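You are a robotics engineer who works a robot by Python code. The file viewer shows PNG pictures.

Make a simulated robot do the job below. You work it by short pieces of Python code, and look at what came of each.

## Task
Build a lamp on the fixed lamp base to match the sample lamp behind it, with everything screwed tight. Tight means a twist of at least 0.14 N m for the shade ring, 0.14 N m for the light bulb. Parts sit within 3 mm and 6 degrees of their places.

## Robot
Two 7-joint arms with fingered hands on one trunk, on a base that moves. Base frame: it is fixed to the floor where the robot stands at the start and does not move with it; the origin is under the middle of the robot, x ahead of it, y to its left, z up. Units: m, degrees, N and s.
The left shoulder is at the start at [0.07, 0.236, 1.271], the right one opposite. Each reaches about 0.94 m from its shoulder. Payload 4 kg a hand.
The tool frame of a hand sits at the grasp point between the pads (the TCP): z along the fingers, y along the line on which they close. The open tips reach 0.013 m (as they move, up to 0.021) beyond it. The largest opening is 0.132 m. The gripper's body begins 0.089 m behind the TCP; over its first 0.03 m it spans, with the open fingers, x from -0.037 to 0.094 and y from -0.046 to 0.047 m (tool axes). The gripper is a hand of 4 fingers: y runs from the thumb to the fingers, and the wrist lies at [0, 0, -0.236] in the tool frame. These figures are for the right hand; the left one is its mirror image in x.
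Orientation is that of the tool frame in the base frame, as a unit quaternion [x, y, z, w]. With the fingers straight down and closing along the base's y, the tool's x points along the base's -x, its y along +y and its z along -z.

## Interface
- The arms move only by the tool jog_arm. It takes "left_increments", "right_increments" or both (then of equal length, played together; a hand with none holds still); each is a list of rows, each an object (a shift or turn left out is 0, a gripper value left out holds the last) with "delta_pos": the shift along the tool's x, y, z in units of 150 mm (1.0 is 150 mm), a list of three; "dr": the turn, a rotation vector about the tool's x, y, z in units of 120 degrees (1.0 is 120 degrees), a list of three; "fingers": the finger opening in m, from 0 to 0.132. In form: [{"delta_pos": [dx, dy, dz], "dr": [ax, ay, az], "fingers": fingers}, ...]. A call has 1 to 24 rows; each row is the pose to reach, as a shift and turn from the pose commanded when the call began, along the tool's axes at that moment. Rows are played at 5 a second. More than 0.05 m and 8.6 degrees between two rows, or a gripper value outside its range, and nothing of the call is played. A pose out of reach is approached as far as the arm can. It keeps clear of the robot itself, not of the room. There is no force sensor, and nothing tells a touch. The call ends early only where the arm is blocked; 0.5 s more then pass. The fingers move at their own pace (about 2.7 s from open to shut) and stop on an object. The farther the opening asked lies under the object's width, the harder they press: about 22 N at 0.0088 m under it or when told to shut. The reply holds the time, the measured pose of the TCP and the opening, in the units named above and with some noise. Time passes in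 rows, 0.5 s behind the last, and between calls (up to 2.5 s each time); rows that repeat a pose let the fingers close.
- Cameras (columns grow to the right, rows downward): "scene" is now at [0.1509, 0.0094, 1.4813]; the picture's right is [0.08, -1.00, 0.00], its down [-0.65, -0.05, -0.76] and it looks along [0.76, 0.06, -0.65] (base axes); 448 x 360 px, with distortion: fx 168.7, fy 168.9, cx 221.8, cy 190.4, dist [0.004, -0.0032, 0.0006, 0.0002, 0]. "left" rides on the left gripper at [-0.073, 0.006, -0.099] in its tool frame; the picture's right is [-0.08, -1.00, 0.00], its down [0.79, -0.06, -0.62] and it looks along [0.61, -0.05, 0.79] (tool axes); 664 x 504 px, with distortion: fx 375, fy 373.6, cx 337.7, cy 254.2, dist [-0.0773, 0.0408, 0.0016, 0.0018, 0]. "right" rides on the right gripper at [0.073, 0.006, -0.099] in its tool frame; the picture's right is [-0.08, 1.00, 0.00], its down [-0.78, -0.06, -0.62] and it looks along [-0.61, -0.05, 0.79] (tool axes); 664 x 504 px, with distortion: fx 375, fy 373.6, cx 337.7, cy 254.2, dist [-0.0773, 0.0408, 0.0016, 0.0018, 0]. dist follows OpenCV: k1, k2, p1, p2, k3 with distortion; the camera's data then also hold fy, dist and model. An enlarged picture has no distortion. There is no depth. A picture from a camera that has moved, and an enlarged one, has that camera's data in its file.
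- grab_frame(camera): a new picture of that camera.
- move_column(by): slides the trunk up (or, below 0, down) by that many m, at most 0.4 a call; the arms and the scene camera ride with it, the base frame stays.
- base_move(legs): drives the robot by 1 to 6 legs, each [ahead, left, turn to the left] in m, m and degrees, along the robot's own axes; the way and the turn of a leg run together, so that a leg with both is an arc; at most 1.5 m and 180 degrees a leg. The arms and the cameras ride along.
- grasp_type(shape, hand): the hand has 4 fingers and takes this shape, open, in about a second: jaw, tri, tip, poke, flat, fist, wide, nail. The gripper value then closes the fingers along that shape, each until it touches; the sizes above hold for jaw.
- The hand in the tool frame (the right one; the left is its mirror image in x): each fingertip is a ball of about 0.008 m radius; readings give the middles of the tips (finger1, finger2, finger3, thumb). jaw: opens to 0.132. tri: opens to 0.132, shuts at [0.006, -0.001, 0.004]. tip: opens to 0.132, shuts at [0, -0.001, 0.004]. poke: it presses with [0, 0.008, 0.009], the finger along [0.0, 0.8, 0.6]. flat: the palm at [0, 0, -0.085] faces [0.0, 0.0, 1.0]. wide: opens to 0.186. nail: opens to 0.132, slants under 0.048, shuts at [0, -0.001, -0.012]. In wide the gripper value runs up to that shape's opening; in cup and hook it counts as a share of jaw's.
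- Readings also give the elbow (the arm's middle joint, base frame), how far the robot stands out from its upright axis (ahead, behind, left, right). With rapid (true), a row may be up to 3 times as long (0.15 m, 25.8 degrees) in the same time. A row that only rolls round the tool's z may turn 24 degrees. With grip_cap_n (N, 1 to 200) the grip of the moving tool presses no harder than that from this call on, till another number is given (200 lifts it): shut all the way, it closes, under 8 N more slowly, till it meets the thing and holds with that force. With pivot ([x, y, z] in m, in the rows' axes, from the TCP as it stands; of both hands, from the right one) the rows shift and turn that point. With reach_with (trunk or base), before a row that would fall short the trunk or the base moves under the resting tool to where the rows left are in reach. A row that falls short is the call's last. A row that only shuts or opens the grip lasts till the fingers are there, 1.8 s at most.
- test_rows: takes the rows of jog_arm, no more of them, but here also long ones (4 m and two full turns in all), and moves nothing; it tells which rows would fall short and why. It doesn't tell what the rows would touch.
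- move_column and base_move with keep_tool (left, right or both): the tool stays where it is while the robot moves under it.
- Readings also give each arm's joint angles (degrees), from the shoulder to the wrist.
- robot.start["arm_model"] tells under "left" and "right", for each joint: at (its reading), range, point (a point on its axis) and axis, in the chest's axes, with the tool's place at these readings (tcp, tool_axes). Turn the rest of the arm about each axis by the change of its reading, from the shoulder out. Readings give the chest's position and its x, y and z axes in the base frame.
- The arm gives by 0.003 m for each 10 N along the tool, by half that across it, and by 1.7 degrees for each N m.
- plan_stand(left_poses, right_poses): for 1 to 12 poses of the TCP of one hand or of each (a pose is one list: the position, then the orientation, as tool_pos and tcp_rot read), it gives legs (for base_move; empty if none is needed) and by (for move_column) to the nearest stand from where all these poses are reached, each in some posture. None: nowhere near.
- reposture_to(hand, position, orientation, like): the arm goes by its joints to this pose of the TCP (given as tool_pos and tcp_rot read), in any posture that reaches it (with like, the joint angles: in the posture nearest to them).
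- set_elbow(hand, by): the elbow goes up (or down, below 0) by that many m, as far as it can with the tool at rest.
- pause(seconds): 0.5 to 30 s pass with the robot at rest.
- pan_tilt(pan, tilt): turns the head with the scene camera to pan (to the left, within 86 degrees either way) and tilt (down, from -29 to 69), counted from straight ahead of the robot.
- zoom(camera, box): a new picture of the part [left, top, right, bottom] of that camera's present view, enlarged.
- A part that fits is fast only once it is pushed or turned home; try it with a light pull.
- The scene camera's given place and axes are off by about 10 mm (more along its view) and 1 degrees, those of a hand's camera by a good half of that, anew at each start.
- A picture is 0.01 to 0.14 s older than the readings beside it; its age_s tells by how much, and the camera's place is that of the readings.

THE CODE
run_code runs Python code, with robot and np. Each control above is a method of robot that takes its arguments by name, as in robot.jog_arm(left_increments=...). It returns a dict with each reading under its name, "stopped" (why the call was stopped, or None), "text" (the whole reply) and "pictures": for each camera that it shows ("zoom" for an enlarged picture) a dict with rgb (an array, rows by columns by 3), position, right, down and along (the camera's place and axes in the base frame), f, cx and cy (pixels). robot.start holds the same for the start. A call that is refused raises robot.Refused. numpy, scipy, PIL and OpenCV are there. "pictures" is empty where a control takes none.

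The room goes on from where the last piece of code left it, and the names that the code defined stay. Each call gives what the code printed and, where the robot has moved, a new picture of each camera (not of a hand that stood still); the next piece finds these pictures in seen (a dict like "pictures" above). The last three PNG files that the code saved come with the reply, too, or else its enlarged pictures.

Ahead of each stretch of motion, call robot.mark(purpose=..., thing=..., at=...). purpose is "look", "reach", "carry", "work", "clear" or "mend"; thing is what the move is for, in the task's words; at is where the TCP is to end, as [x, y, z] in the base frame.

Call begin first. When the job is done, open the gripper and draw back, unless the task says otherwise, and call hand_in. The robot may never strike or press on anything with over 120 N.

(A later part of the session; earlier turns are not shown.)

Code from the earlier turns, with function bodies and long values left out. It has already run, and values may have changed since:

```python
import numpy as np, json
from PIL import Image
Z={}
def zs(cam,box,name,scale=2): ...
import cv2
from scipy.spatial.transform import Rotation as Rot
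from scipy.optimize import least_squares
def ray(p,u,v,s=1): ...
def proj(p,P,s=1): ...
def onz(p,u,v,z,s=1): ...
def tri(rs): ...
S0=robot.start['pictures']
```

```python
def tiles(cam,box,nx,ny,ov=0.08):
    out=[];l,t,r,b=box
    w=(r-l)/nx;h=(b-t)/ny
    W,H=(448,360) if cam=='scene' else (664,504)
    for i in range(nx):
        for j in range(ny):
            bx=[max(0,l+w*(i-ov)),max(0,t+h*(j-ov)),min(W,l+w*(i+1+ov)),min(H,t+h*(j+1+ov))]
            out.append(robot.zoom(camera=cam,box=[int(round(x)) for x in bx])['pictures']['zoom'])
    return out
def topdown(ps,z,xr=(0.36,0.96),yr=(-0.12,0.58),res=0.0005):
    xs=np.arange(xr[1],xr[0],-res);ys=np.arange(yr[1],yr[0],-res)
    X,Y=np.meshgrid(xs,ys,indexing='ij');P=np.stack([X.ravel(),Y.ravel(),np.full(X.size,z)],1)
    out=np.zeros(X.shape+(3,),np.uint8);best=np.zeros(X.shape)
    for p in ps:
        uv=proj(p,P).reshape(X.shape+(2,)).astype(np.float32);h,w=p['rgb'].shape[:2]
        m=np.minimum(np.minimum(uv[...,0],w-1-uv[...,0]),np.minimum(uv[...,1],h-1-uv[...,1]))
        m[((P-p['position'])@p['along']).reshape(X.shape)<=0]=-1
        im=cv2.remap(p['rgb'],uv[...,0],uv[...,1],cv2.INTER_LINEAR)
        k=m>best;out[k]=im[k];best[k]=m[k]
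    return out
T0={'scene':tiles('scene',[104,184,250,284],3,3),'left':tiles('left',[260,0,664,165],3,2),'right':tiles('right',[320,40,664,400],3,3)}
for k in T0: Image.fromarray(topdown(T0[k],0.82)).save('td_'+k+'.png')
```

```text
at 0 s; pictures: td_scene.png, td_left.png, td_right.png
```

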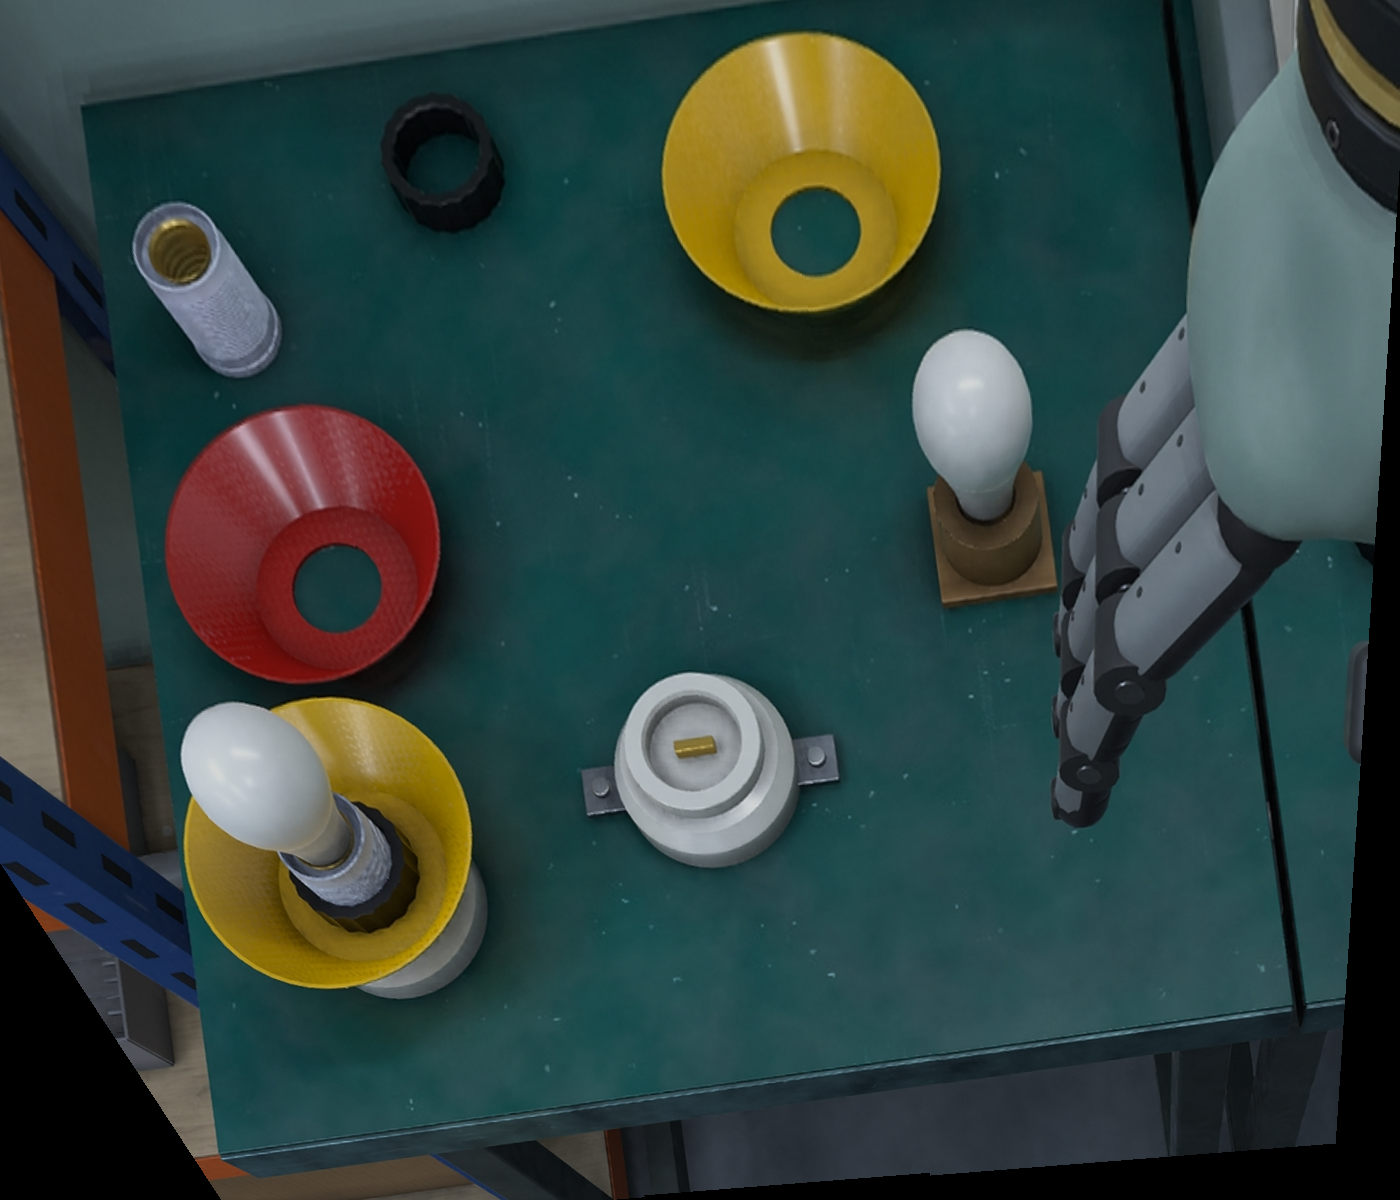

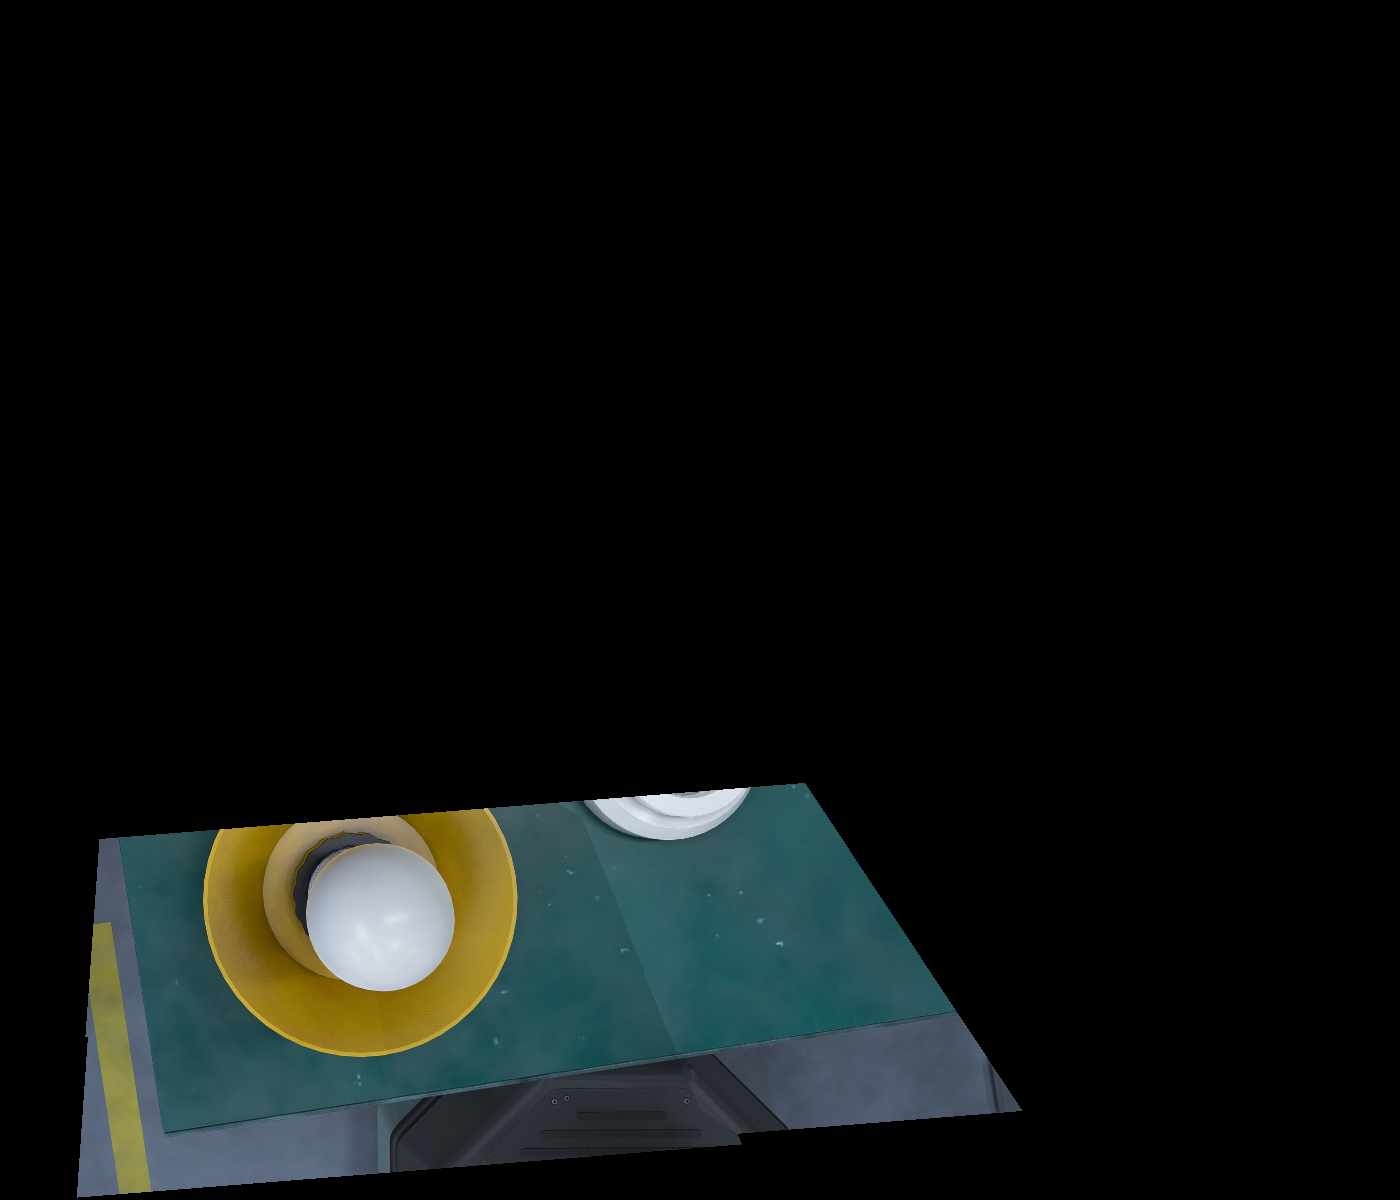

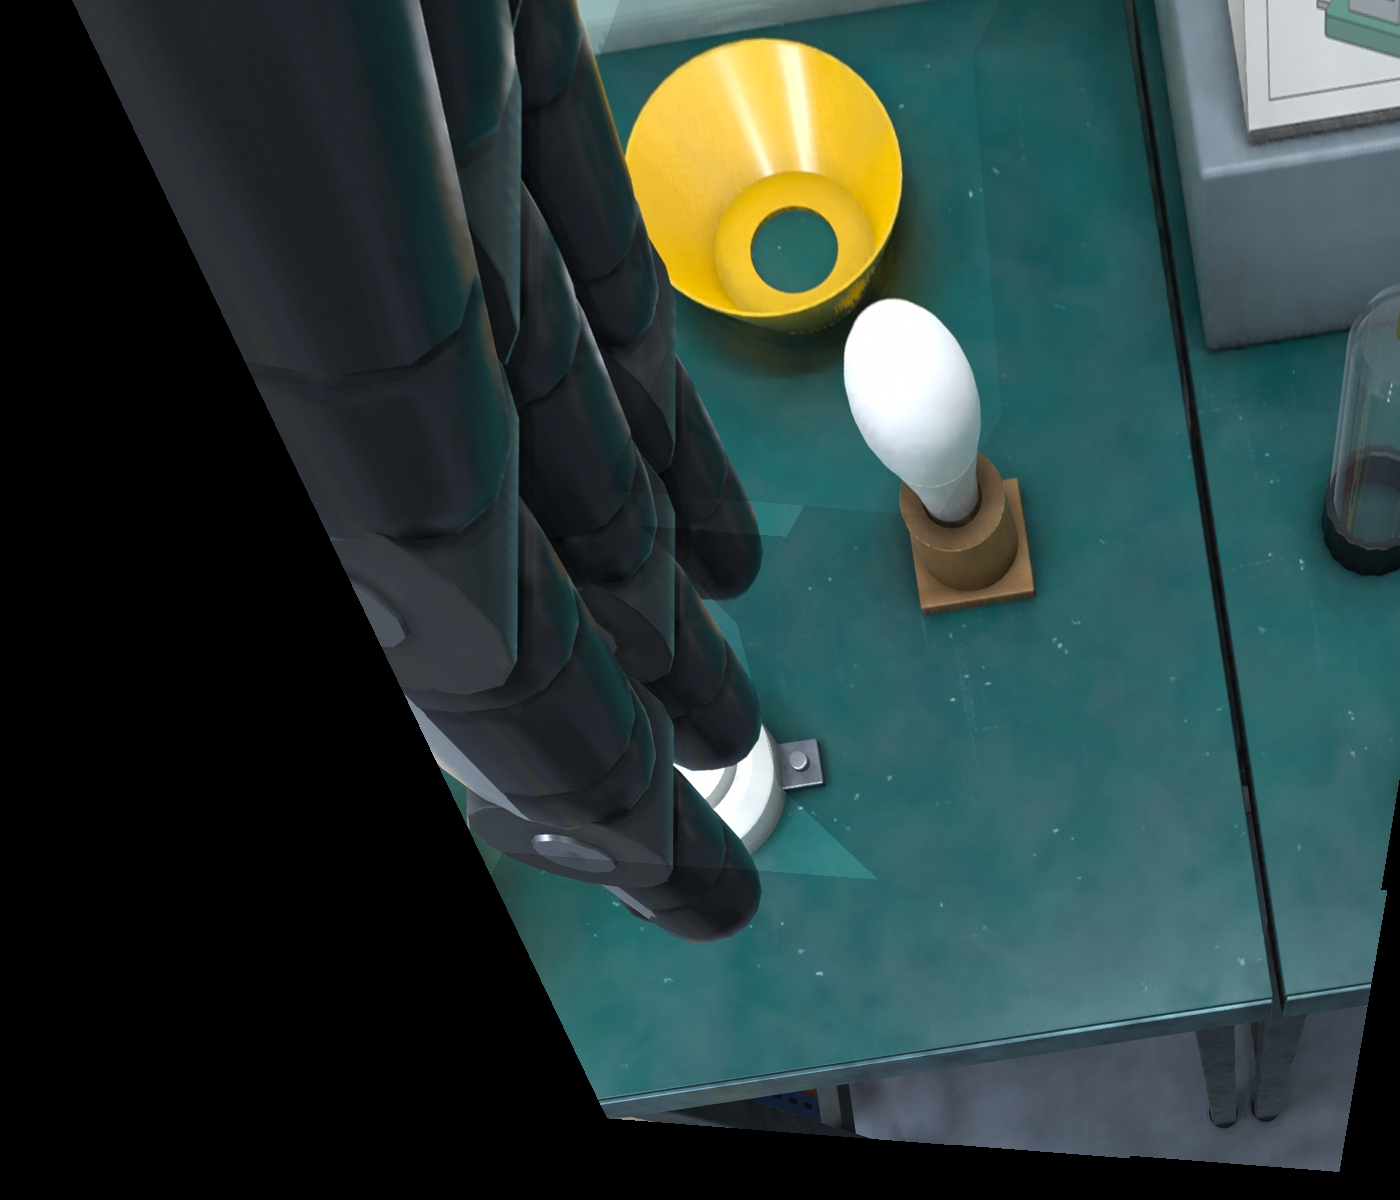

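```python
from scipy import ndimage as ndi
from scipy.spatial import cKDTree
from scipy.sparse import lil_matrix
def Rc(p):
    R=np.stack([p['right'],p['down'],p['along']],1); U,_,Vt=np.linalg.svd(R); return U@Vt
CAL={'scene':np.zeros(6),'left':np.zeros(6),'right':np.zeros(6)}
def corr(p,cam,extra=None):
    c=CAL[cam]+(extra if extra is not None else 0);R=Rc(p);q=dict(p)
    q['position']=np.array(p['position'])+R@c[:3];R2=R@Rot.from_rotvec(c[3:]).as_matrix()
    q['right'],q['down'],q['along']=R2.T;return q
def specks(ps,thr=9):
    # returns unit rays in camera frame of bright specks on the green mat
    out=[]
    for p in ps:
        im=p['rgb'].astype(float);g=im.mean(2)
        d=np.linalg.norm(np.array(p['position'])[2]-0.8)/max(0.4,abs(p['along'][2]))
        s=np.clip(p['f']*0.0006/d,0.9,4)
        dog=ndi.gaussian_filter(g,s)-ndi.gaussian_filter(g,3*s)
        sm=cv2.medianBlur(p['rgb'],5).astype(float)
        green=(sm[...,1]>sm[...,0]*1.15+4)&(sm[...,1]>35)&(sm[...,2]>sm[...,0]*1.1)&(sm[...,2]<sm[...,1]*1.2)
        green=ndi.binary_closing(green,iterations=int(2*s)+1)
        green=ndi.binary_erosion(green,iterations=int(5*s)+2)
        mx=(dog==ndi.maximum_filter(dog,int(6*s)|1))&green&(dog>thr*ndi.gaussian_filter(g,3*s)/80)
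        r=int(2*s)+1
        for v,u in zip(*np.nonzero(mx)):
            w=np.clip(dog[v-r:v+r+1,u-r:u+r+1]-0.3*dog[v,u],0,None)
            if w.shape!=(2*r+1,2*r+1): continue
            vv,uu=np.mgrid[v-r:v+r+1,u-r:u+r+1]
            o,dd=ray(p,(w*uu).sum()/w.sum(),(w*vv).sum()/w.sum());out.append(Rc(p).T@dd)
    return np.array(out)
def pose_of(p): return {k:np.array(p[k]) for k in ['position','right','down','along']}
VIEWS=[]
def tdray(p,c,r,z=0.82):
    P=np.array([0.96-r*0.0005,0.58-c*0.0005,z]);d=P-p['position'];return Rc(p).T@d/np.linalg.norm(d)
M=[{'scene':(829,974),'right':(819,973),'left':(780,943)},{'scene':(811,951),'right':(800,951),'left':(760,920)},{'scene':(677,979),'right':(667,980),'left':(624,950)},
{'scene':(625,900),'right':(616,903),'left':(570,872)},{'scene':(1261,968),'right':(1241,961)},{'scene':(905,776),'right':(889,777)},{'scene':(997,176),'right':(971,194)},
{'scene':(1023,151),'right':(995,171)},{'scene':(1330,563),'right':(1301,565)},{'scene':(970,698),'right':(952,699)},{'scene':(548,1068),'left':(496,1041)},{'scene':(411,1106),'left':(359,1081)},{'scene':(220,1153),'left':(164,1133)}]
names=['scene','left','right']
def hit(p,d,z):
    dd=Rc(p)@d;return p['position']+dd*(z-p['position'][2])/dd[2]
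def res0(x):
    for i,n in enumerate(names): CAL[n]=x[6*i:6*i+6]
    r=[]
    for m in M:
        Ps=np.array([hit(corr(pose_of(S0[n]),n),tdray(S0[n],*m[n]),x[18]) for n in m]);r+=list(((Ps-Ps.mean(0))[:,:2]/0.0006).ravel())
    r+=list(x[:3]/0.007)+list(x[3:6]/0.012)
    for i in (1,2): r+=list(x[6*i:6*i+3]/0.004)+list(x[6*i+3:6*i+6]/0.007)
    return np.array(r)
s=least_squares(res0,np.r_[np.zeros(18),0.81],x_scale=0.01);res0(s.x);ZT=s.x[18]
print(CAL,ZT,np.sqrt(np.diag(np.linalg.inv(s.jac.T@s.jac)))[18],np.abs(s.fun).max())
for n in names:
    sp=specks(T0[n],6);VIEWS.append(dict(cam=n,pose=pose_of(S0[n]),rays=sp,extra=np.zeros(6)));print(n,len(sp))
```

```text
{'scene': array([ 0.0001, -0.0058, -0.0009,  0.001 , -0.0191, -0.002 ]), 'left': array([ 0.0004, -0.002 ,  0.0043,  0.0012, -0.0041,  0.002 ]), 'right': array([ 0.0004,  0.0018, -0.0024, -0.0071,  0.0017,  0.0043])} 0.8037432572473191 0.00577235733274304 1.5901951008623443
scene 512
left 39
right 466
at 0 s; pictures: none, as the robot has not moved
```

```python
def circ(c,r,z,n=120,a0=0,a1=360):
    a=np.radians(np.linspace(a0,a1,n));return np.stack([c[0]+r*np.cos(a),c[1]+r*np.sin(a),np.full(n,z)],1)
pS=corr(pose_of(S0['scene']),'scene')
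def tdc(c,r,rad,z):
    P=hit(pS,tdray(S0['scene'],c,r),z);Q=hit(pS,tdray(S0['scene'],c+rad,r),z);Q2=hit(pS,tdray(S0['scene'],c-rad,r),z);return P,np.linalg.norm(Q-Q2)/2
def height(bot,top,zb):
    B,rb=tdc(*bot,zb);zs_=np.arange(zb,zb+0.2,0.0002);e=[np.linalg.norm((tdc(*top,z)[0]-B)[:2]) for z in zs_];z=zs_[np.argmin(e)]
    return B,rb*2,z-ZT,tdc(*top,z)[1]*2,min(e)
print('sock',height((237,332,44),(176,245,42),ZT))
print('ring',height((450,177,54),(437,149,55),ZT))
print('shade',height((816,231,45),(801,172,139),ZT+0.002),tdc(816,231,80,ZT+0.002)[1]*2)
print('base',height((709,777,91),(695,741,67),ZT))
print('recess',tdc(696,743,49,ZT+0.03)[1]*2)
print('bulb',height((993,540,56),(972,405,59),ZT+0.003))
print('sample rim',height((398,907,91),(328,842,143),ZT))
print('sample ring',height((398,907,91),(344,857,60),ZT))
print('sample socktop',height((398,907,91),(320,834,43),ZT))
print('sample bulb',height((398,907,91),(255,776,66),ZT))
print('red',height((337,588,45),(303,543,137),ZT+0.002))
```

```text
sock (array([0.8154, 0.4978, 0.8037]), np.float64(0.0461134806037191), np.float64(0.04339999999999522), np.float64(0.04126110842204511), np.float64(0.0004560592420861123))
ring (array([0.8964, 0.3876, 0.8037]), np.float64(0.05639689622941757), np.float64(0.012999999999998568), np.float64(0.056359753811497965), np.float64(0.0003278876047079962))
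shade (array([0.8671, 0.1961, 0.8057]), np.float64(0.046576622303002434), np.float64(0.029999999999996918), np.float64(0.13798701235760374), np.float64(0.00029056281174504815)) 0.082802908724045
base (array([0.5861, 0.2477, 0.8037]), np.float64(0.09461941655435425), np.float64(0.02659999999999707), np.float64(0.06696582412125564), np.float64(0.0022463059920066557))
recess 0.04872031140725477
bulb (array([0.7075, 0.102 , 0.8067]), np.float64(0.05770379758557572), np.float64(0.07879999999999165), np.float64(0.054033998938408885), np.float64(0.0002953930412274081))
sample rim (array([0.5172, 0.4087, 0.8037]), np.float64(0.09510420504298164), np.float64(0.057799999999993634), np.float64(0.13695400159541815), np.float64(0.00025765569575106063))
sample ring (array([0.5172, 0.4087, 0.8037]), np.float64(0.09510420504298164), np.float64(0.045399999999995), np.float64(0.058587996813626746), np.float64(0.00025347954200136916))
sample socktop (array([0.5172, 0.4087, 0.8037]), np.float64(0.09510420504298164), np.float64(0.06399999999999295), np.float64(0.04077869238879795), np.float64(9.029550871196451e-05))
sample bulb (array([0.5172, 0.4087, 0.8037]), np.float64(0.09510420504298164), np.float64(0.1079999999999881), np.float64(0.058201474387795986), np.float64(0.0010530437570421877))
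red (array([0.6811, 0.442 , 0.8057]), np.float64(0.04694251386294334), np.float64(0.030199999999996896), np.float64(0.13707055807529092), np.float64(0.0006814490456722639))
at 0 s; pictures: none, as the robot has not moved
```

```python
zs('scene',[0,30,190,200],'rackU');zs('scene',[0,150,190,330],'rackL');zs('left',[0,0,300,200],'rackH',1)
```

```text
rackU 350.8 491.0 338.5 (358, 448, 3)
rackL 333.8 476.9 80.5 (358, 448, 3)
rackH 790.7 743.7 565.2 (504, 664, 3)
at 0 s; pictures: rackU.png, rackL.png, rackH.png
```

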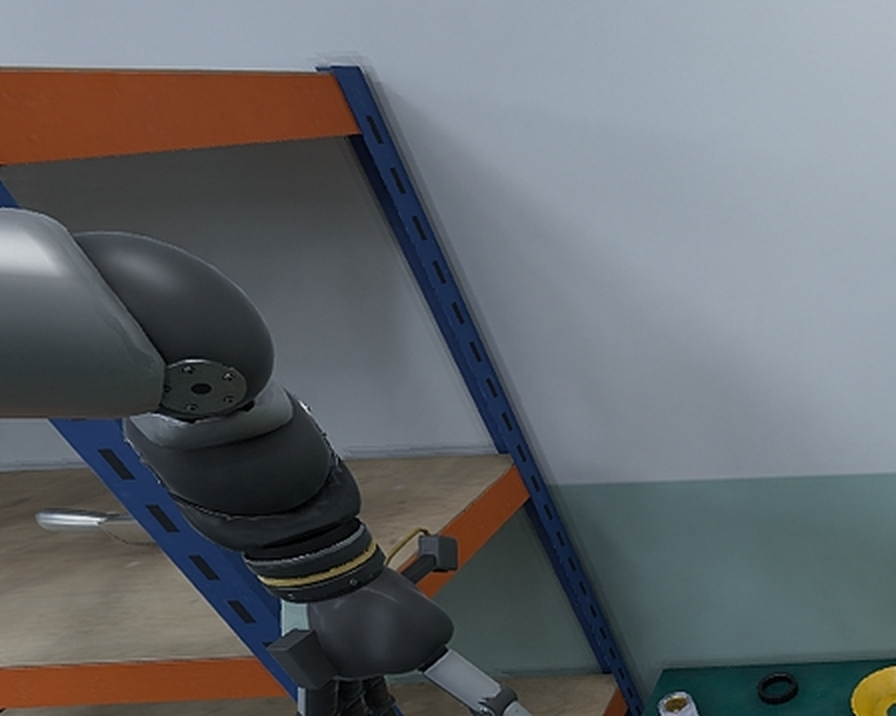

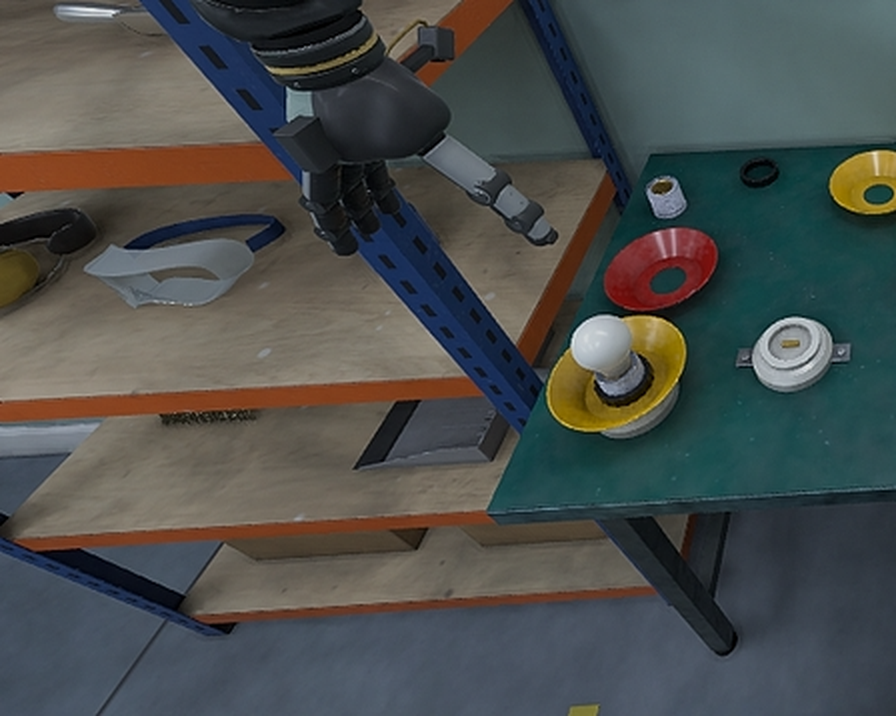

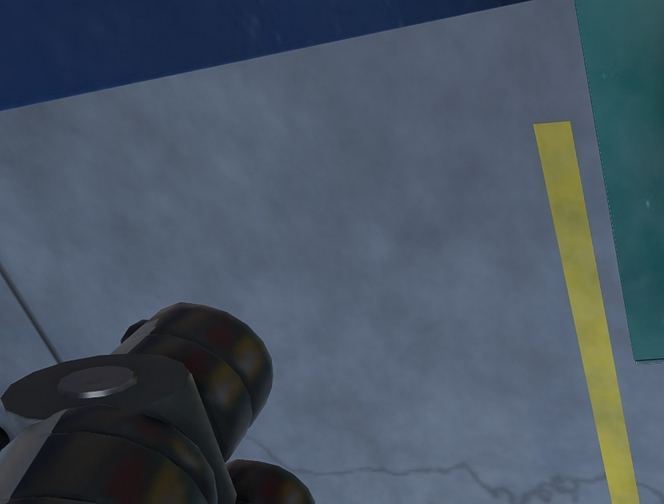

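```python
def azim(p,u,v,s):
    o,d=ray(p,u,v,s);return o[:2],d[:2]/np.linalg.norm(d[:2])
pl=corr(Z['rackH'],'left');ps=corr(Z['rackL'],'scene')
for u,v in [(0,110),(520,3)]: print('L',azim(pl,u,v,1))
for u,v in [(143,0),(500,415)]: print('S front edge',azim(ps,u,v,2))
for u,v in [(420,208),(543,385)]: print('S back edge',azim(ps,u,v,2))
for u,v in [(548,0),(630,200)]: print('S rear upright',azim(ps,u,v,2))
o1,d1=azim(pl,0,110,1);o2,d2=azim(ps,143,0,2)
t=np.linalg.solve(np.stack([d1,-d2],1),o2-o1);print('front upright',o1+t[0]*d1)
print('foot',onz(ps,671,603,0,2), 'far left foot',onz(ps,225,634,0,2))
pp=corr(Z['sock'],'scene');print('table back corner',onz(pp,152,92,ZT,2),onz(pp,896,60,ZT,2))
pp=corr(Z['legs'],'scene');print('front edge',onz(pp,50,220,ZT,2),onz(pp,800,180,ZT,2))
for u,v in [(364,402),(724,378),(770,375)]: print('leg',onz(pp,u,v,0,2))
```

```text
L (array([0.563 , 0.4552]), array([-0.2443,  0.9697]))
L (array([0.563 , 0.4552]), array([-0.2688,  0.9632]))
S front edge (array([0.154 , 0.0095]), array([0.524 , 0.8517]))
S front edge (array([0.154 , 0.0095]), array([0.5221, 0.8529]))
S back edge (array([0.154 , 0.0095]), array([0.5913, 0.8065]))
S back edge (array([0.154 , 0.0095]), array([0.5845, 0.8114]))
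S rear upright (array([0.154 , 0.0095]), array([0.776 , 0.6307]))
S rear upright (array([0.154 , 0.0095]), array([0.7708, 0.637 ]))
front upright [0.5238 0.6107]
foot [0.5335 0.6126 0.    ] far left foot [0.4068 1.4354 0.    ]
table back corner [0.932  0.5813 0.8037] [0.97   0.3315 0.8037]
front edge [0.3887 0.4987 0.8037] [ 0.4679 -0.0538  0.8037]
leg [0.4745 0.4826 0.    ]
leg [ 0.5489 -0.0165  0.    ]
leg [ 0.5585 -0.0813  0.    ]
at 0 s; pictures: none, as the robot has not moved
```

```python
AM=robot.start['arm_model']
def fk(hand,q,chest=np.zeros(3),Rch=np.eye(3)):
    m=AM[hand];R=np.eye(3);t=np.zeros(3);pts=[];axs=[]
    for i in range(7):
        p=np.array(m['point'][i]);a=np.array(m['axis'][i]);a=a/np.linalg.norm(a)
        pts.append(R@p+t);axs.append(R@a)
        Ri=Rot.from_rotvec(a*np.radians(q[i]-m['at'][i])).as_matrix()
        t=t+R@(p-Ri@p);R=R@Ri
    P=R@np.array(m['tcp'])+t;Rt=R@np.array(m['tool_axes']).T
    return chest+Rch@P,Rch@Rt,chest+np.array(pts)@Rch.T,np.array(axs)@Rch.T
def Rdown(yaw):  # tool x along heading yaw, z down
    c,s=np.cos(np.radians(yaw)),np.sin(np.radians(yaw));return np.array([[c,s,0],[s,-c,0],[0,0,-1.]])
def ik(hand,P,R,q0,chest,Rch,wc=0.02,ez=None):
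    rg=np.array(AM[hand]['range']);mid=rg.mean(1);half=(rg[:,1]-rg[:,0])/2
    def f(q):
        p,r,pts,_=fk(hand,q,chest,Rch)
        e=np.r_[(p-P)*100,Rot.from_matrix(r@R.T).as_rotvec()*30,wc*(((q-mid)/half)[:6])**3]
        if ez is not None: e=np.r_[e,(pts[3][2]-ez)*3]
        return e
    s=least_squares(f,np.clip(q0,rg[:,0]+1,rg[:,1]-1),bounds=(rg[:,0],rg[:,1]))
    p,r,pts,_=fk(hand,s.x,chest,Rch);return s.x,np.linalg.norm(p-P),pts
q0=np.array(AM['left']['at'])
print(fk('left',q0,np.array([0.003,0,1.271]))[2])
targets={'sock':([0.815,0.498,0.835],0),'ring':([0.896,0.388,0.818],0),'shade':([0.867,0.196,0.835],0),'base':([0.586,0.248,0.845],0),'baseHi':([0.586,0.248,0.97],0),'bulb':([0.7075,0.102,0.885],0)}
for X,Y,H,dz in [(0.2,0,8,0),(0.2,0,8,-0.1),(0.22,-0.05,15,-0.05),(0.23,0.0,0,-0.1)]:
    print(X,Y,H,dz);Rch=Rot.from_euler('z',H,degrees=True).as_matrix();ch=np.array([X,Y,1.271+dz]);q=q0.copy();q[6]=0
    for n,(P,yaw) in targets.items():
        q,e,pts=ik('left',np.array(P),Rdown(yaw),q,ch,Rch);print('  ',n,q.round(0),round(e,4),'elbow',pts[3].round(3))
print(robot.plan_stand(left_poses=[list(P)+list(Rot.from_matrix(Rdown(y)).as_quat()) for P,y in targets.values()])['text'])
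```

```text
[[0.0689 0.1606 1.2717]
 [0.0689 0.2339 1.2718]
 [0.098  0.3073 1.3398]
 [0.1961 0.4737 1.4909]
 [0.4571 0.4093 1.406 ]
 [0.4844 0.4465 1.3425]
 [0.4847 0.4466 1.2875]]
0.2 0 8 0
   sock [-66. 147.  17.  78. -26.  26.  43.] 0.0673 elbow [0.487 0.46  1.366]
   ring [-66. 147.  27.  84. -29.  18.  47.] 0.1269 elbow [0.49  0.456 1.369]
   shade [-66. 147.  41.  98. -35.  10.  57.] 0.1468 elbow [0.492 0.451 1.374]
   base [-66. 147.  35. 123. -43.  -3.  70.] 0.0185 elbow [0.491 0.453 1.372]
   baseHi [-55. 144.  47. 128. -57.  11.  76.] 0.0 elbow [0.457 0.459 1.426]
   bulb [-66. 147.  51. 116. -45.   5.  72.] 0.0981 elbow [0.493 0.448 1.379]
0.2 0 8 -0.1
   sock [-66. 147.  29.  68. -46.  33.  31.] 0.0273 elbow [0.49  0.455 1.27 ]
   ring [-66. 147.  38.  77. -43.  23.  41.] 0.0813 elbow [0.491 0.452 1.273]
   shade [-66. 147.  52.  94. -48.  14.  55.] 0.1044 elbow [0.493 0.447 1.279]
   base [-58. 145.  46. 127. -56.   7.  75.] 0.0 elbow [0.468 0.457 1.311]
   baseHi [-41. 143.  50. 128. -62.  26.  76.] 0.0 elbow [0.408 0.458 1.381]
   bulb [-66. 147.  66. 114. -60.  12.  74.] 0.0674 elbow [0.492 0.444 1.286]
0.22 -0.05 15 -0.05
   sock [-66. 147.  26.  74. -35.  28.  32.] 0.0665 elbow [0.452 0.438 1.319]
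   ring [-66. 147.  35.  82. -35.  19.  39.] 0.1226 elbow [0.454 0.435 1.322]
   shade [-66. 147.  47.  98. -40.  11.  51.] 0.1369 elbow [0.455 0.431 1.327]
   base [-66. 147.  44. 121. -53.   3.  65.] 0.0 elbow [0.454 0.433 1.328]
   baseHi [-48. 144.  49. 126. -60.  19.  67.] 0.0 elbow [0.4   0.433 1.403]
   bulb [-66. 147.  59. 116. -52.   8.  67.] 0.0838 elbow [0.456 0.428 1.332]
0.23 0.0 0 -0.1
   sock [-62. 139.  21.  72. -47.  34.  31.] 0.0 elbow [0.547 0.452 1.276]
   ring [-66. 147.  29.  72. -44.  31.  43.] 0.0267 elbow [0.581 0.41  1.27 ]
   shade [-66. 147.  48.  92. -53.  17.  59.] 0.0479 elbow [0.582 0.403 1.278]
   base [-49. 135.  35. 139. -54.   2.  81.] 0.0 elbow [0.509 0.466 1.322]
   baseHi [-27. 133.  39. 141. -61.  26.  82.] 0.0 elbow [0.432 0.474 1.386]
   bulb [-66. 147.  65. 116. -66.  12.  82.] 0.025 elbow [0.581 0.399 1.286]
legs: [[0.225, 0.15, 0.0], [0.0, 0.0, -15.0]]
by: -0.3
at 0 s; pictures: scene
```

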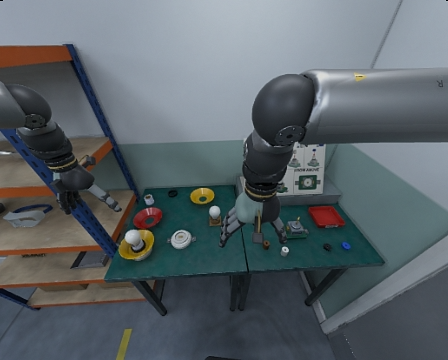

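```python
qn=np.array(AM['right']['at'])
def show(hand,X,Y,H,dz,q=None):
    print(hand,X,Y,H,dz);Rch=Rot.from_euler('z',H,degrees=True).as_matrix();ch=np.array([X,Y,1.271+dz]);q=qn.copy() if q is None else q
    for n,(P,yaw) in targets.items():
        q,e,pts=ik(hand,np.array(P),Rdown(yaw+(180 if hand=='right' else 0)),q,ch,Rch,wc=0.05);print('  ',n,q.round(0),round(e,4),'elbow',pts[3].round(3))
show('left',0.23,0,0,-0.15);show('left',0.23,0,0,-0.25);show('left',0.22,0.05,0,-0.2)
show('right',0.17,0.25,30,-0.2);show('right',0.17,0.25,45,-0.2);show('right',0.2,0.2,45,-0.2);show('right',0.17,0.3,35,-0.15)
r=robot.plan_stand(right_poses=[list(P)+list(Rot.from_matrix(Rdown(y+180)).as_quat()) for P,y in targets.values()]);print(r['text'])
```

```text
left 0.23 0 0 -0.15
   sock [ 113.   49. -131.   65.  -75.   23.   14.] 0.0 elbow [0.531 0.48  1.199]
   ring [ 104.   29. -131.   50.  -71.   31.   22.] 0.0 elbow [0.607 0.38  1.182]
   shade [ 110.   20. -127.   72.  -67.   28.   51.] 0.0 elbow [0.617 0.327 1.222]
   base [ 125.   55. -124.  140.  -73.   10.   81.] 0.0 elbow [0.486 0.503 1.236]
   baseHi [ 148.   53. -122.  138.  -77.   33.   79.] 0.0 elbow [0.432 0.496 1.307]
   bulb [ 124.   23. -120.  111.  -64.   23.   85.] 0.0 elbow [0.578 0.344 1.294]
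left 0.23 0 0 -0.25
   sock [ 127.   43. -143.   64.  -79.   35.   12.] 0.0 elbow [0.525 0.456 1.162]
   ring [ 116.   24. -143.   50.  -74.   45.   21.] 0.0 elbow [0.597 0.359 1.145]
   shade [ 123.   16. -134.   71.  -69.   40.   51.] 0.0 elbow [0.593 0.309 1.189]
   base [ 144.   54. -123.  139.  -76.   29.   80.] 0.0 elbow [0.443 0.499 1.194]
   baseHi [ 163.   47. -126.  129.  -81.   50.   70.] 0.0 elbow [0.387 0.471 1.261]
   bulb [ 137.   22. -121.  108.  -66.   38.   83.] 0.0 elbow [0.533 0.337 1.256]
left 0.22 0.05 0 -0.2
   sock [ 120.   44. -135.   70.  -75.   28.   22.] 0.0 elbow [0.527 0.508 1.188]
   ring [ 111.   23. -136.   52.  -71.   38.   28.] 0.0 elbow [0.601 0.398 1.167]
   shade [ 116.   11. -130.   67.  -67.   36.   54.] 0.0 elbow [0.606 0.327 1.203]
   base [ 132.   45. -120.  138.  -69.   20.   90.] 0.0 elbow [0.494 0.51  1.237]
   baseHi [ 150.   44. -118.  132.  -74.   42.   84.] 0.0 elbow [0.432 0.503 1.301]
   bulb [ 129.   15. -119.  104.  -63.   32.   88.] 0.0 elbow [0.56  0.346 1.278]
right 0.17 0.25 30 -0.2
   sock [ 112.   -1. -137.   49.  -66.   47.   81.] 0.0 elbow [0.617 0.269 1.179]
   ring [ 109.   10. -138.   46.  -69.   44.   66.] 0.0 elbow [0.656 0.208 1.162]
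   shade [ 123.   44. -134.   83.  -74.   25.   63.] 0.0 elbow [ 0.661 -0.002  1.198]
   base [ 132.   47. -120.  140.  -70.   20.  119.] 0.0 elbow [ 0.637 -0.025  1.234]
   baseHi [ 151.   45. -118.  134.  -75.   42.  113.] 0.0 elbow [ 0.579 -0.05   1.297]
   bulb [ 157.   66. -147.  124.  -84.   23.   77.] 0.0043 elbow [ 0.574 -0.148  1.208]
right 0.17 0.25 45 -0.2
   sock [ 118.   27. -132.   74.  -70.   32.   88.] 0.0 elbow [0.688 0.239 1.203]
   ring [ 117.   40. -133.   70.  -74.   28.   71.] 0.0 elbow [0.714 0.166 1.18 ]
   shade [ 143.   69. -146.   94.  -84.   16.   62.] 0.0 elbow [ 0.684 -0.022  1.166]
   base [ 138.   68. -123.  144.  -84.   23.  117.] 0.0242 elbow [ 0.687 -0.01   1.174]
   baseHi [ 170.   60. -130.  144.  -84.   47.  117.] 0.005 elbow [ 0.627 -0.038  1.258]
   bulb [ 157.   63. -147.  139.  -84.   21.  106.] 0.1292 elbow [ 0.663 -0.02   1.219]
right 0.2 0.2 45 -0.2
   sock [ 116.   19. -131.   70.  -69.   34.   92.] 0.0 elbow [0.699 0.232 1.203]
   ring [ 116.   35. -132.   71.  -72.   29.   78.] 0.0 elbow [0.736 0.15  1.185]
   shade [ 135.   67. -136.   99.  -84.   16.   72.] 0.0 elbow [ 0.724 -0.05   1.167]
   base [ 121.   57. -104.  144.  -84.   22.  131.] 0.0201 elbow [0.742 0.018 1.174]
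   baseHi [ 156.   55. -114.  144.  -80.   47.  130.] 0.0 elbow [ 0.675 -0.037  1.271]
   bulb [ 162.   64. -147.  142.  -84.   24.  108.] 0.0773 elbow [ 0.684 -0.084  1.22 ]
right 0.17 0.3 35 -0.15
   sock [ 110.   20. -127.   70.  -68.   28.   85.] 0.0 elbow [0.677 0.251 1.22 ]
   ring [ 108.   31. -128.   64.  -70.   26.   67.] 0.0 elbow [0.698 0.185 1.197]
   shade [ 120.   62. -130.   88.  -78.   14.   58.] 0.0 elbow [ 0.668 -0.003  1.196]
   base [ 115.   67. -110.  144.  -84.   10.  111.] 0.0133 elbow [ 0.662 -0.019  1.182]
   baseHi [ 152.   62. -121.  144.  -84.   37.  111.] 0.0068 elbow [ 0.612 -0.039  1.278]
   bulb [ 146.   74. -147.  121.  -84.   11.   76.] 0.0755 elbow [ 0.619 -0.077  1.201]
legs: [[0.15, 0.525, 0.0], [0.0, 0.0, 30.0]]
by: -0.2
at 0 s; pictures: scene
```

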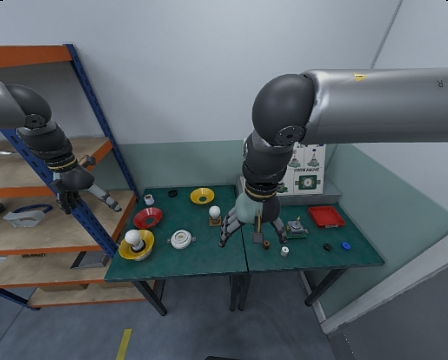

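```python
p=zs('scene',[35,130,135,225],'lhand');pc=corr(p,'scene')
print(proj(pc,np.array([S0['left']['position'],robot.start['left_tool_pos']]),2))
zs('scene',[205,120,305,255],'rhand')
ps=corr(Z['rackL'],'scene')
for u,v in [(470,380),(270,150),(495,512)]:
    o,d=ray(ps,u,v,2);n=np.array([np.cos(np.radians(8.2)),np.sin(np.radians(8.2)),0]);t=(np.array([0.524,0.61,0])-o)@n/(d@n);print('shelf',o+t*d)
rg=np.array(AM['right']['range']);res=[]
for X in (0.19,0.22,0.25):
 for Y in (0.15,0.2,0.25):
  for H in (8,18,28):
   for dz in (-0.1,-0.17):
    Rch=Rot.from_euler('z',H,degrees=True).as_matrix();ch=np.array([X,Y,1.271+dz]);q=qn.copy();w=[];em=0
    for n,(P,yaw) in targets.items():
        q,e,pts=ik('right',np.array(P),Rdown(200),q,ch,Rch,wc=0.05);em=max(em,e);w.append(np.minimum(q-rg[:,0],rg[:,1]-q)[:6].min())
    res.append((round(min(w),1),X,Y,H,dz,round(em,4),np.round(w)))
for r in sorted(res,key=lambda r:-r[0])[:14]: print(r)
```

```text
lhand 636.2 740.2 228.4 (358, 448, 3)
[[516.2308 290.6753]
 [528.8378 585.2297]]
rhand 448.6 135.7 186.9 (358, 448, 3)
shelf [0.5236 0.6127 0.8013]
shelf [0.5236 0.6129 1.1442]
shelf [0.5058 0.7363 0.4578]
(np.float64(5.3), 0.22, 0.2, 28, -0.1, np.float64(0.0), array([12., 17., 15.,  7.,  5.,  7.]))
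(np.float64(4.2), 0.22, 0.25, 18, -0.17, np.float64(0.0), array([ 4., 10., 16.,  6., 10.,  8.]))
(np.float64(3.8), 0.22, 0.2, 28, -0.17, np.float64(0.0), array([10., 15., 14.,  5.,  9.,  4.]))
(np.float64(3.7), 0.22, 0.25, 18, -0.1, np.float64(0.0), array([ 4., 12., 17.,  9.,  7., 10.]))
(np.float64(2.3), 0.25, 0.25, 18, -0.1, np.float64(0.0), array([ 8., 17., 17.,  5.,  2., 10.]))
(np.float64(2.0), 0.25, 0.25, 18, -0.17, np.float64(0.0), array([ 8., 18., 16.,  2.,  6.,  8.]))
(np.float64(1.5), 0.25, 0.2, 28, -0.1, np.float64(0.0), array([15., 17., 15.,  4.,  2.,  6.]))
(np.float64(1.2), 0.25, 0.2, 28, -0.17, np.float64(0.0), array([15., 17., 14.,  1.,  5.,  4.]))
(np.float64(1.1), 0.19, 0.25, 28, -0.1, np.float64(0.0), array([17., 16., 14.,  5.,  3.,  1.]))
(np.float64(0.0), 0.19, 0.15, 8, -0.1, np.float64(0.0781), array([ 0.,  0., 13., 23., 24., 20.]))
(np.float64(0.0), 0.19, 0.15, 8, -0.17, np.float64(0.0754), array([ 0.,  0.,  9., 24., 23., 19.]))
(np.float64(0.0), 0.19, 0.15, 18, -0.1, np.float64(0.0422), array([ 0.,  0., 17., 23., 23., 17.]))
(np.float64(0.0), 0.19, 0.15, 18, -0.17, np.float64(0.0394), array([ 0.,  0., 16., 23., 21., 15.]))
(np.float64(0.0), 0.19, 0.15, 28, -0.1, np.float64(0.0173), array([ 0.,  0., 16., 19., 17., 11.]))
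at 0 s; pictures: lhand.png, rhand.png
```

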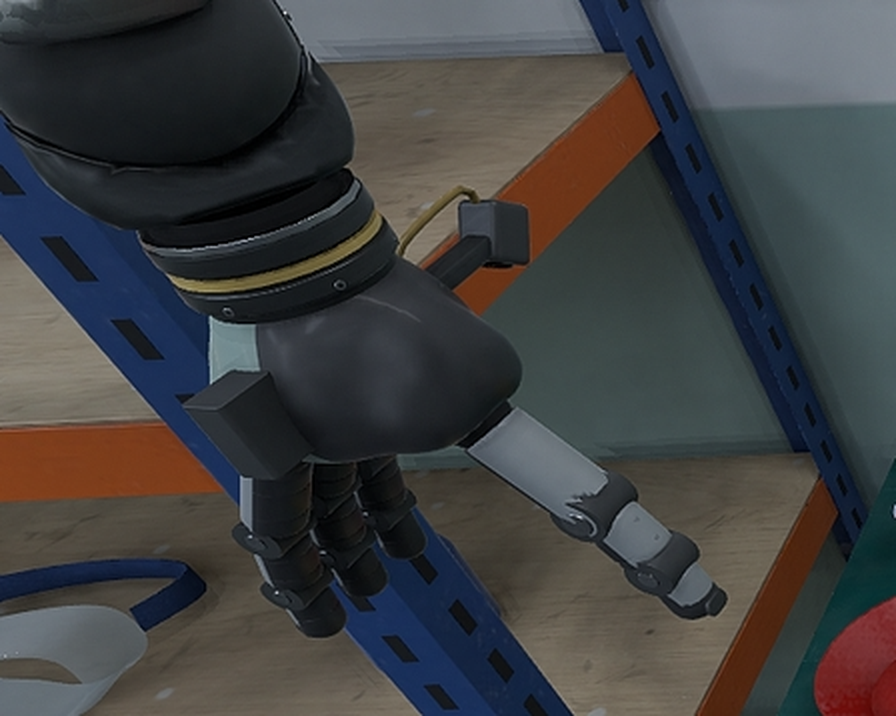

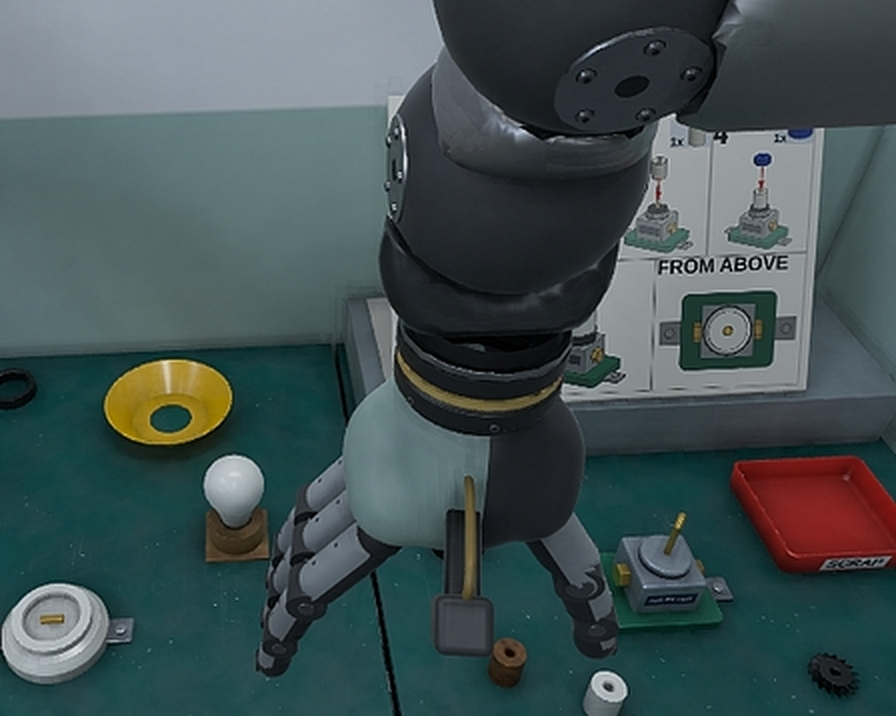

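```python
ps=corr(Z['rackL'],'scene');nW=np.array([np.cos(np.radians(8.4)),np.sin(np.radians(8.4)),0])
print('baseboard',[onz(ps,u,v,0,2)@nW for u,v in [(10,457),(60,453)]],'table back',np.array([0.932,0.5813,0])@nW,'ring',np.array([0.896,0.388,0])@nW)
from scipy.interpolate import PchipInterpolator, CubicSpline
from scipy.spatial.transform import Slerp
def meas(r,h='right'): return np.array(r[h+'_tool_pos']),Rot.from_quat(r[h+'_tcp_rot']).as_matrix()
CMD={h:meas(robot.start,h) for h in ('left','right')}
def yaw_of(R): return np.degrees(np.arctan2(R[1,0],R[0,0]))
def rows_of(hand,poses):
    P0,R0=CMD[hand];rows=[]
    for P,R,f in poses:
        row={'delta_pos':[float(x) for x in R0.T@(np.array(P)-P0)/0.15],'dr':[float(x) for x in np.degrees(Rot.from_matrix(R0.T@R).as_rotvec())/120]}
        if f is not None: row['fingers']=float(f)
        rows.append(row)
    return rows
def path(hand,wps,R1=None,n=None,f0=None,f1=None,step=0.035,astep=7.0,ease=True,dyaw=None):
    # smooth curve through the waypoints; the turn and the opening run along with it
    P0,R0=CMD[hand];W=np.array([P0]+[np.array(w,float) for w in wps]);R1=R0 if R1 is None else R1
    d=np.r_[0,np.cumsum(np.linalg.norm(np.diff(W,axis=0),axis=1)+1e-9)];sp=PchipInterpolator(d/d[-1],W)
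    rv=Rot.from_matrix(R0.T@R1).as_rotvec();ang=np.degrees(np.linalg.norm(rv))
    if n is None: n=int(max(np.ceil(d[-1]/step*1.25),np.ceil(ang/astep*1.25),2))
    t=np.arange(1,n+1)/n;s=(0.5*t+0.5*(3*t**2-2*t**3)) if ease else t
    return [(sp(k),R0@Rot.from_rotvec(rv*k).as_matrix(),None if f1 is None else (f1 if f0 is None else f0+(f1-f0)*k)) for k in s]
LAST=robot.start
def rep(r,h='right'):
    P,R=meas(r,h);print('t',r['time'],'stopped',r['stopped'],'P',P,'err',(P-CMD[h][0])*1000,'yaw %.1f'%yaw_of(R),'z',R[:,2],'gap',r[h+'_finger_gap'],'q',r[h+'_joint angles'],'elbow',r[h+'_elbow'])
def go(poses,hand='right',**kw):
    global LAST
    r=robot.jog_arm(**{hand+'_increments':rows_of(hand,poses)},**kw);LAST=r
    CMD[hand]=(np.array(poses[-1][0]),poses[-1][1]);rep(r,hand);return r
def test(poses,hand='right'):
    return robot.test_rows(**{hand+'_increments':rows_of(hand,poses)})['text']
pl_=path('left',[[0.29,0.43,1.08]],n=8);pr_=path('right',[[0.35,-0.045,1.10]],n=8)
print(test(pl_,'left'));print(test(pr_))
for i in range(3):
    r=robot.grab_frame(camera='right');print(r.keys(),r.get('right_tool_pos'),r['pictures']['right']['position'])
```

```text
baseboard [np.float64(0.997064338843037), np.float64(1.000337063053504)] table back 1.006919878824835 ring 0.9430682254170533
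every row is in reach
left fingertips at the last pose, as now bent (base frame): [[0.311, 0.502, 1.076], [0.288, 0.502, 1.076], [0.265, 0.502, 1.076], [0.288, 0.352, 1.077]]
every row is in reach
right fingertips at the last pose, as now bent (base frame): [[0.327, 0.029, 1.096], [0.35, 0.029, 1.096], [0.373, 0.029, 1.096], [0.35, -0.12, 1.097]]
dict_keys(['stopped', 'text', 'taken', 'pictures']) None [ 0.3354 -0.0356  1.2151]
dict_keys(['stopped', 'text', 'taken', 'pictures']) None [ 0.3354 -0.0356  1.2151]
dict_keys(['stopped', 'text', 'taken', 'pictures']) None [ 0.3354 -0.0356  1.2151]
at 0 s; pictures: scene
```

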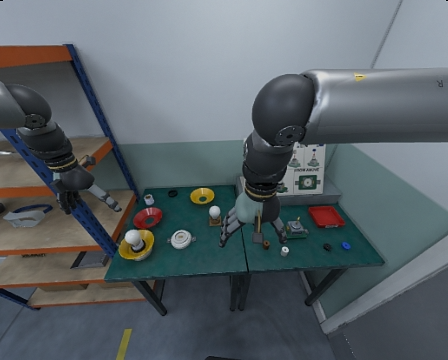

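```python
robot.mark(purpose='reach',thing='lamp socket (arms drawn in to drive past the rack)',at=[0.35,-0.045,1.10])
r=robot.jog_arm(left_increments=rows_of('left',pl_),right_increments=rows_of('right',pr_))
CMD['left']=pl_[-1][:2];CMD['right']=pr_[-1][:2];rep(r,'left');rep(r,'right');print(r['stands out'],r['chest position'])
def addview(cam,box,nx,ny,thr=6):
    ts=tiles(cam,box,nx,ny);v=dict(cam=cam,pose=pose_of(ts[0]),rays=specks(ts,thr),extra=np.zeros(6),tiles=ts);VIEWS.append(v);print(cam,len(v['rays']),'specks; view',len(VIEWS)-1);return v
v=addview('right',[150,20,664,400],3,3)
Image.fromarray(topdown([corr(t,'right') for t in v['tiles']],ZT)).resize((700,600)).save('td.png')
```

```text
t 2.9 stopped None P [0.2875 0.4284 1.0816] err [-2.5 -1.6  1.6] yaw 180.0 z [-0.002 -0.002 -1.   ] gap 0.1316 q [24.4, 125.5, -18.3, 140.5, -69.8, 27.4, -137.8] elbow [0.0123, 0.5242, 1.4591]
t 2.9 stopped None P [ 0.3486 -0.0459  1.1014] err [-1.4 -0.9  1.4] yaw 179.9 z [-0.002 -0.004 -1.   ] gap 0.1318 q [130.3, 21.1, -101.3, 130.3, -67.4, 30.8, 111.7] elbow [0.3269, -0.3313, 1.4819]
[0.41, 0.288, 0.61, 0.401] [0.0022, 0.0019, 1.27]
right 482 specks; view 3
at 3 s; pictures: scene, right, left, td.png
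```

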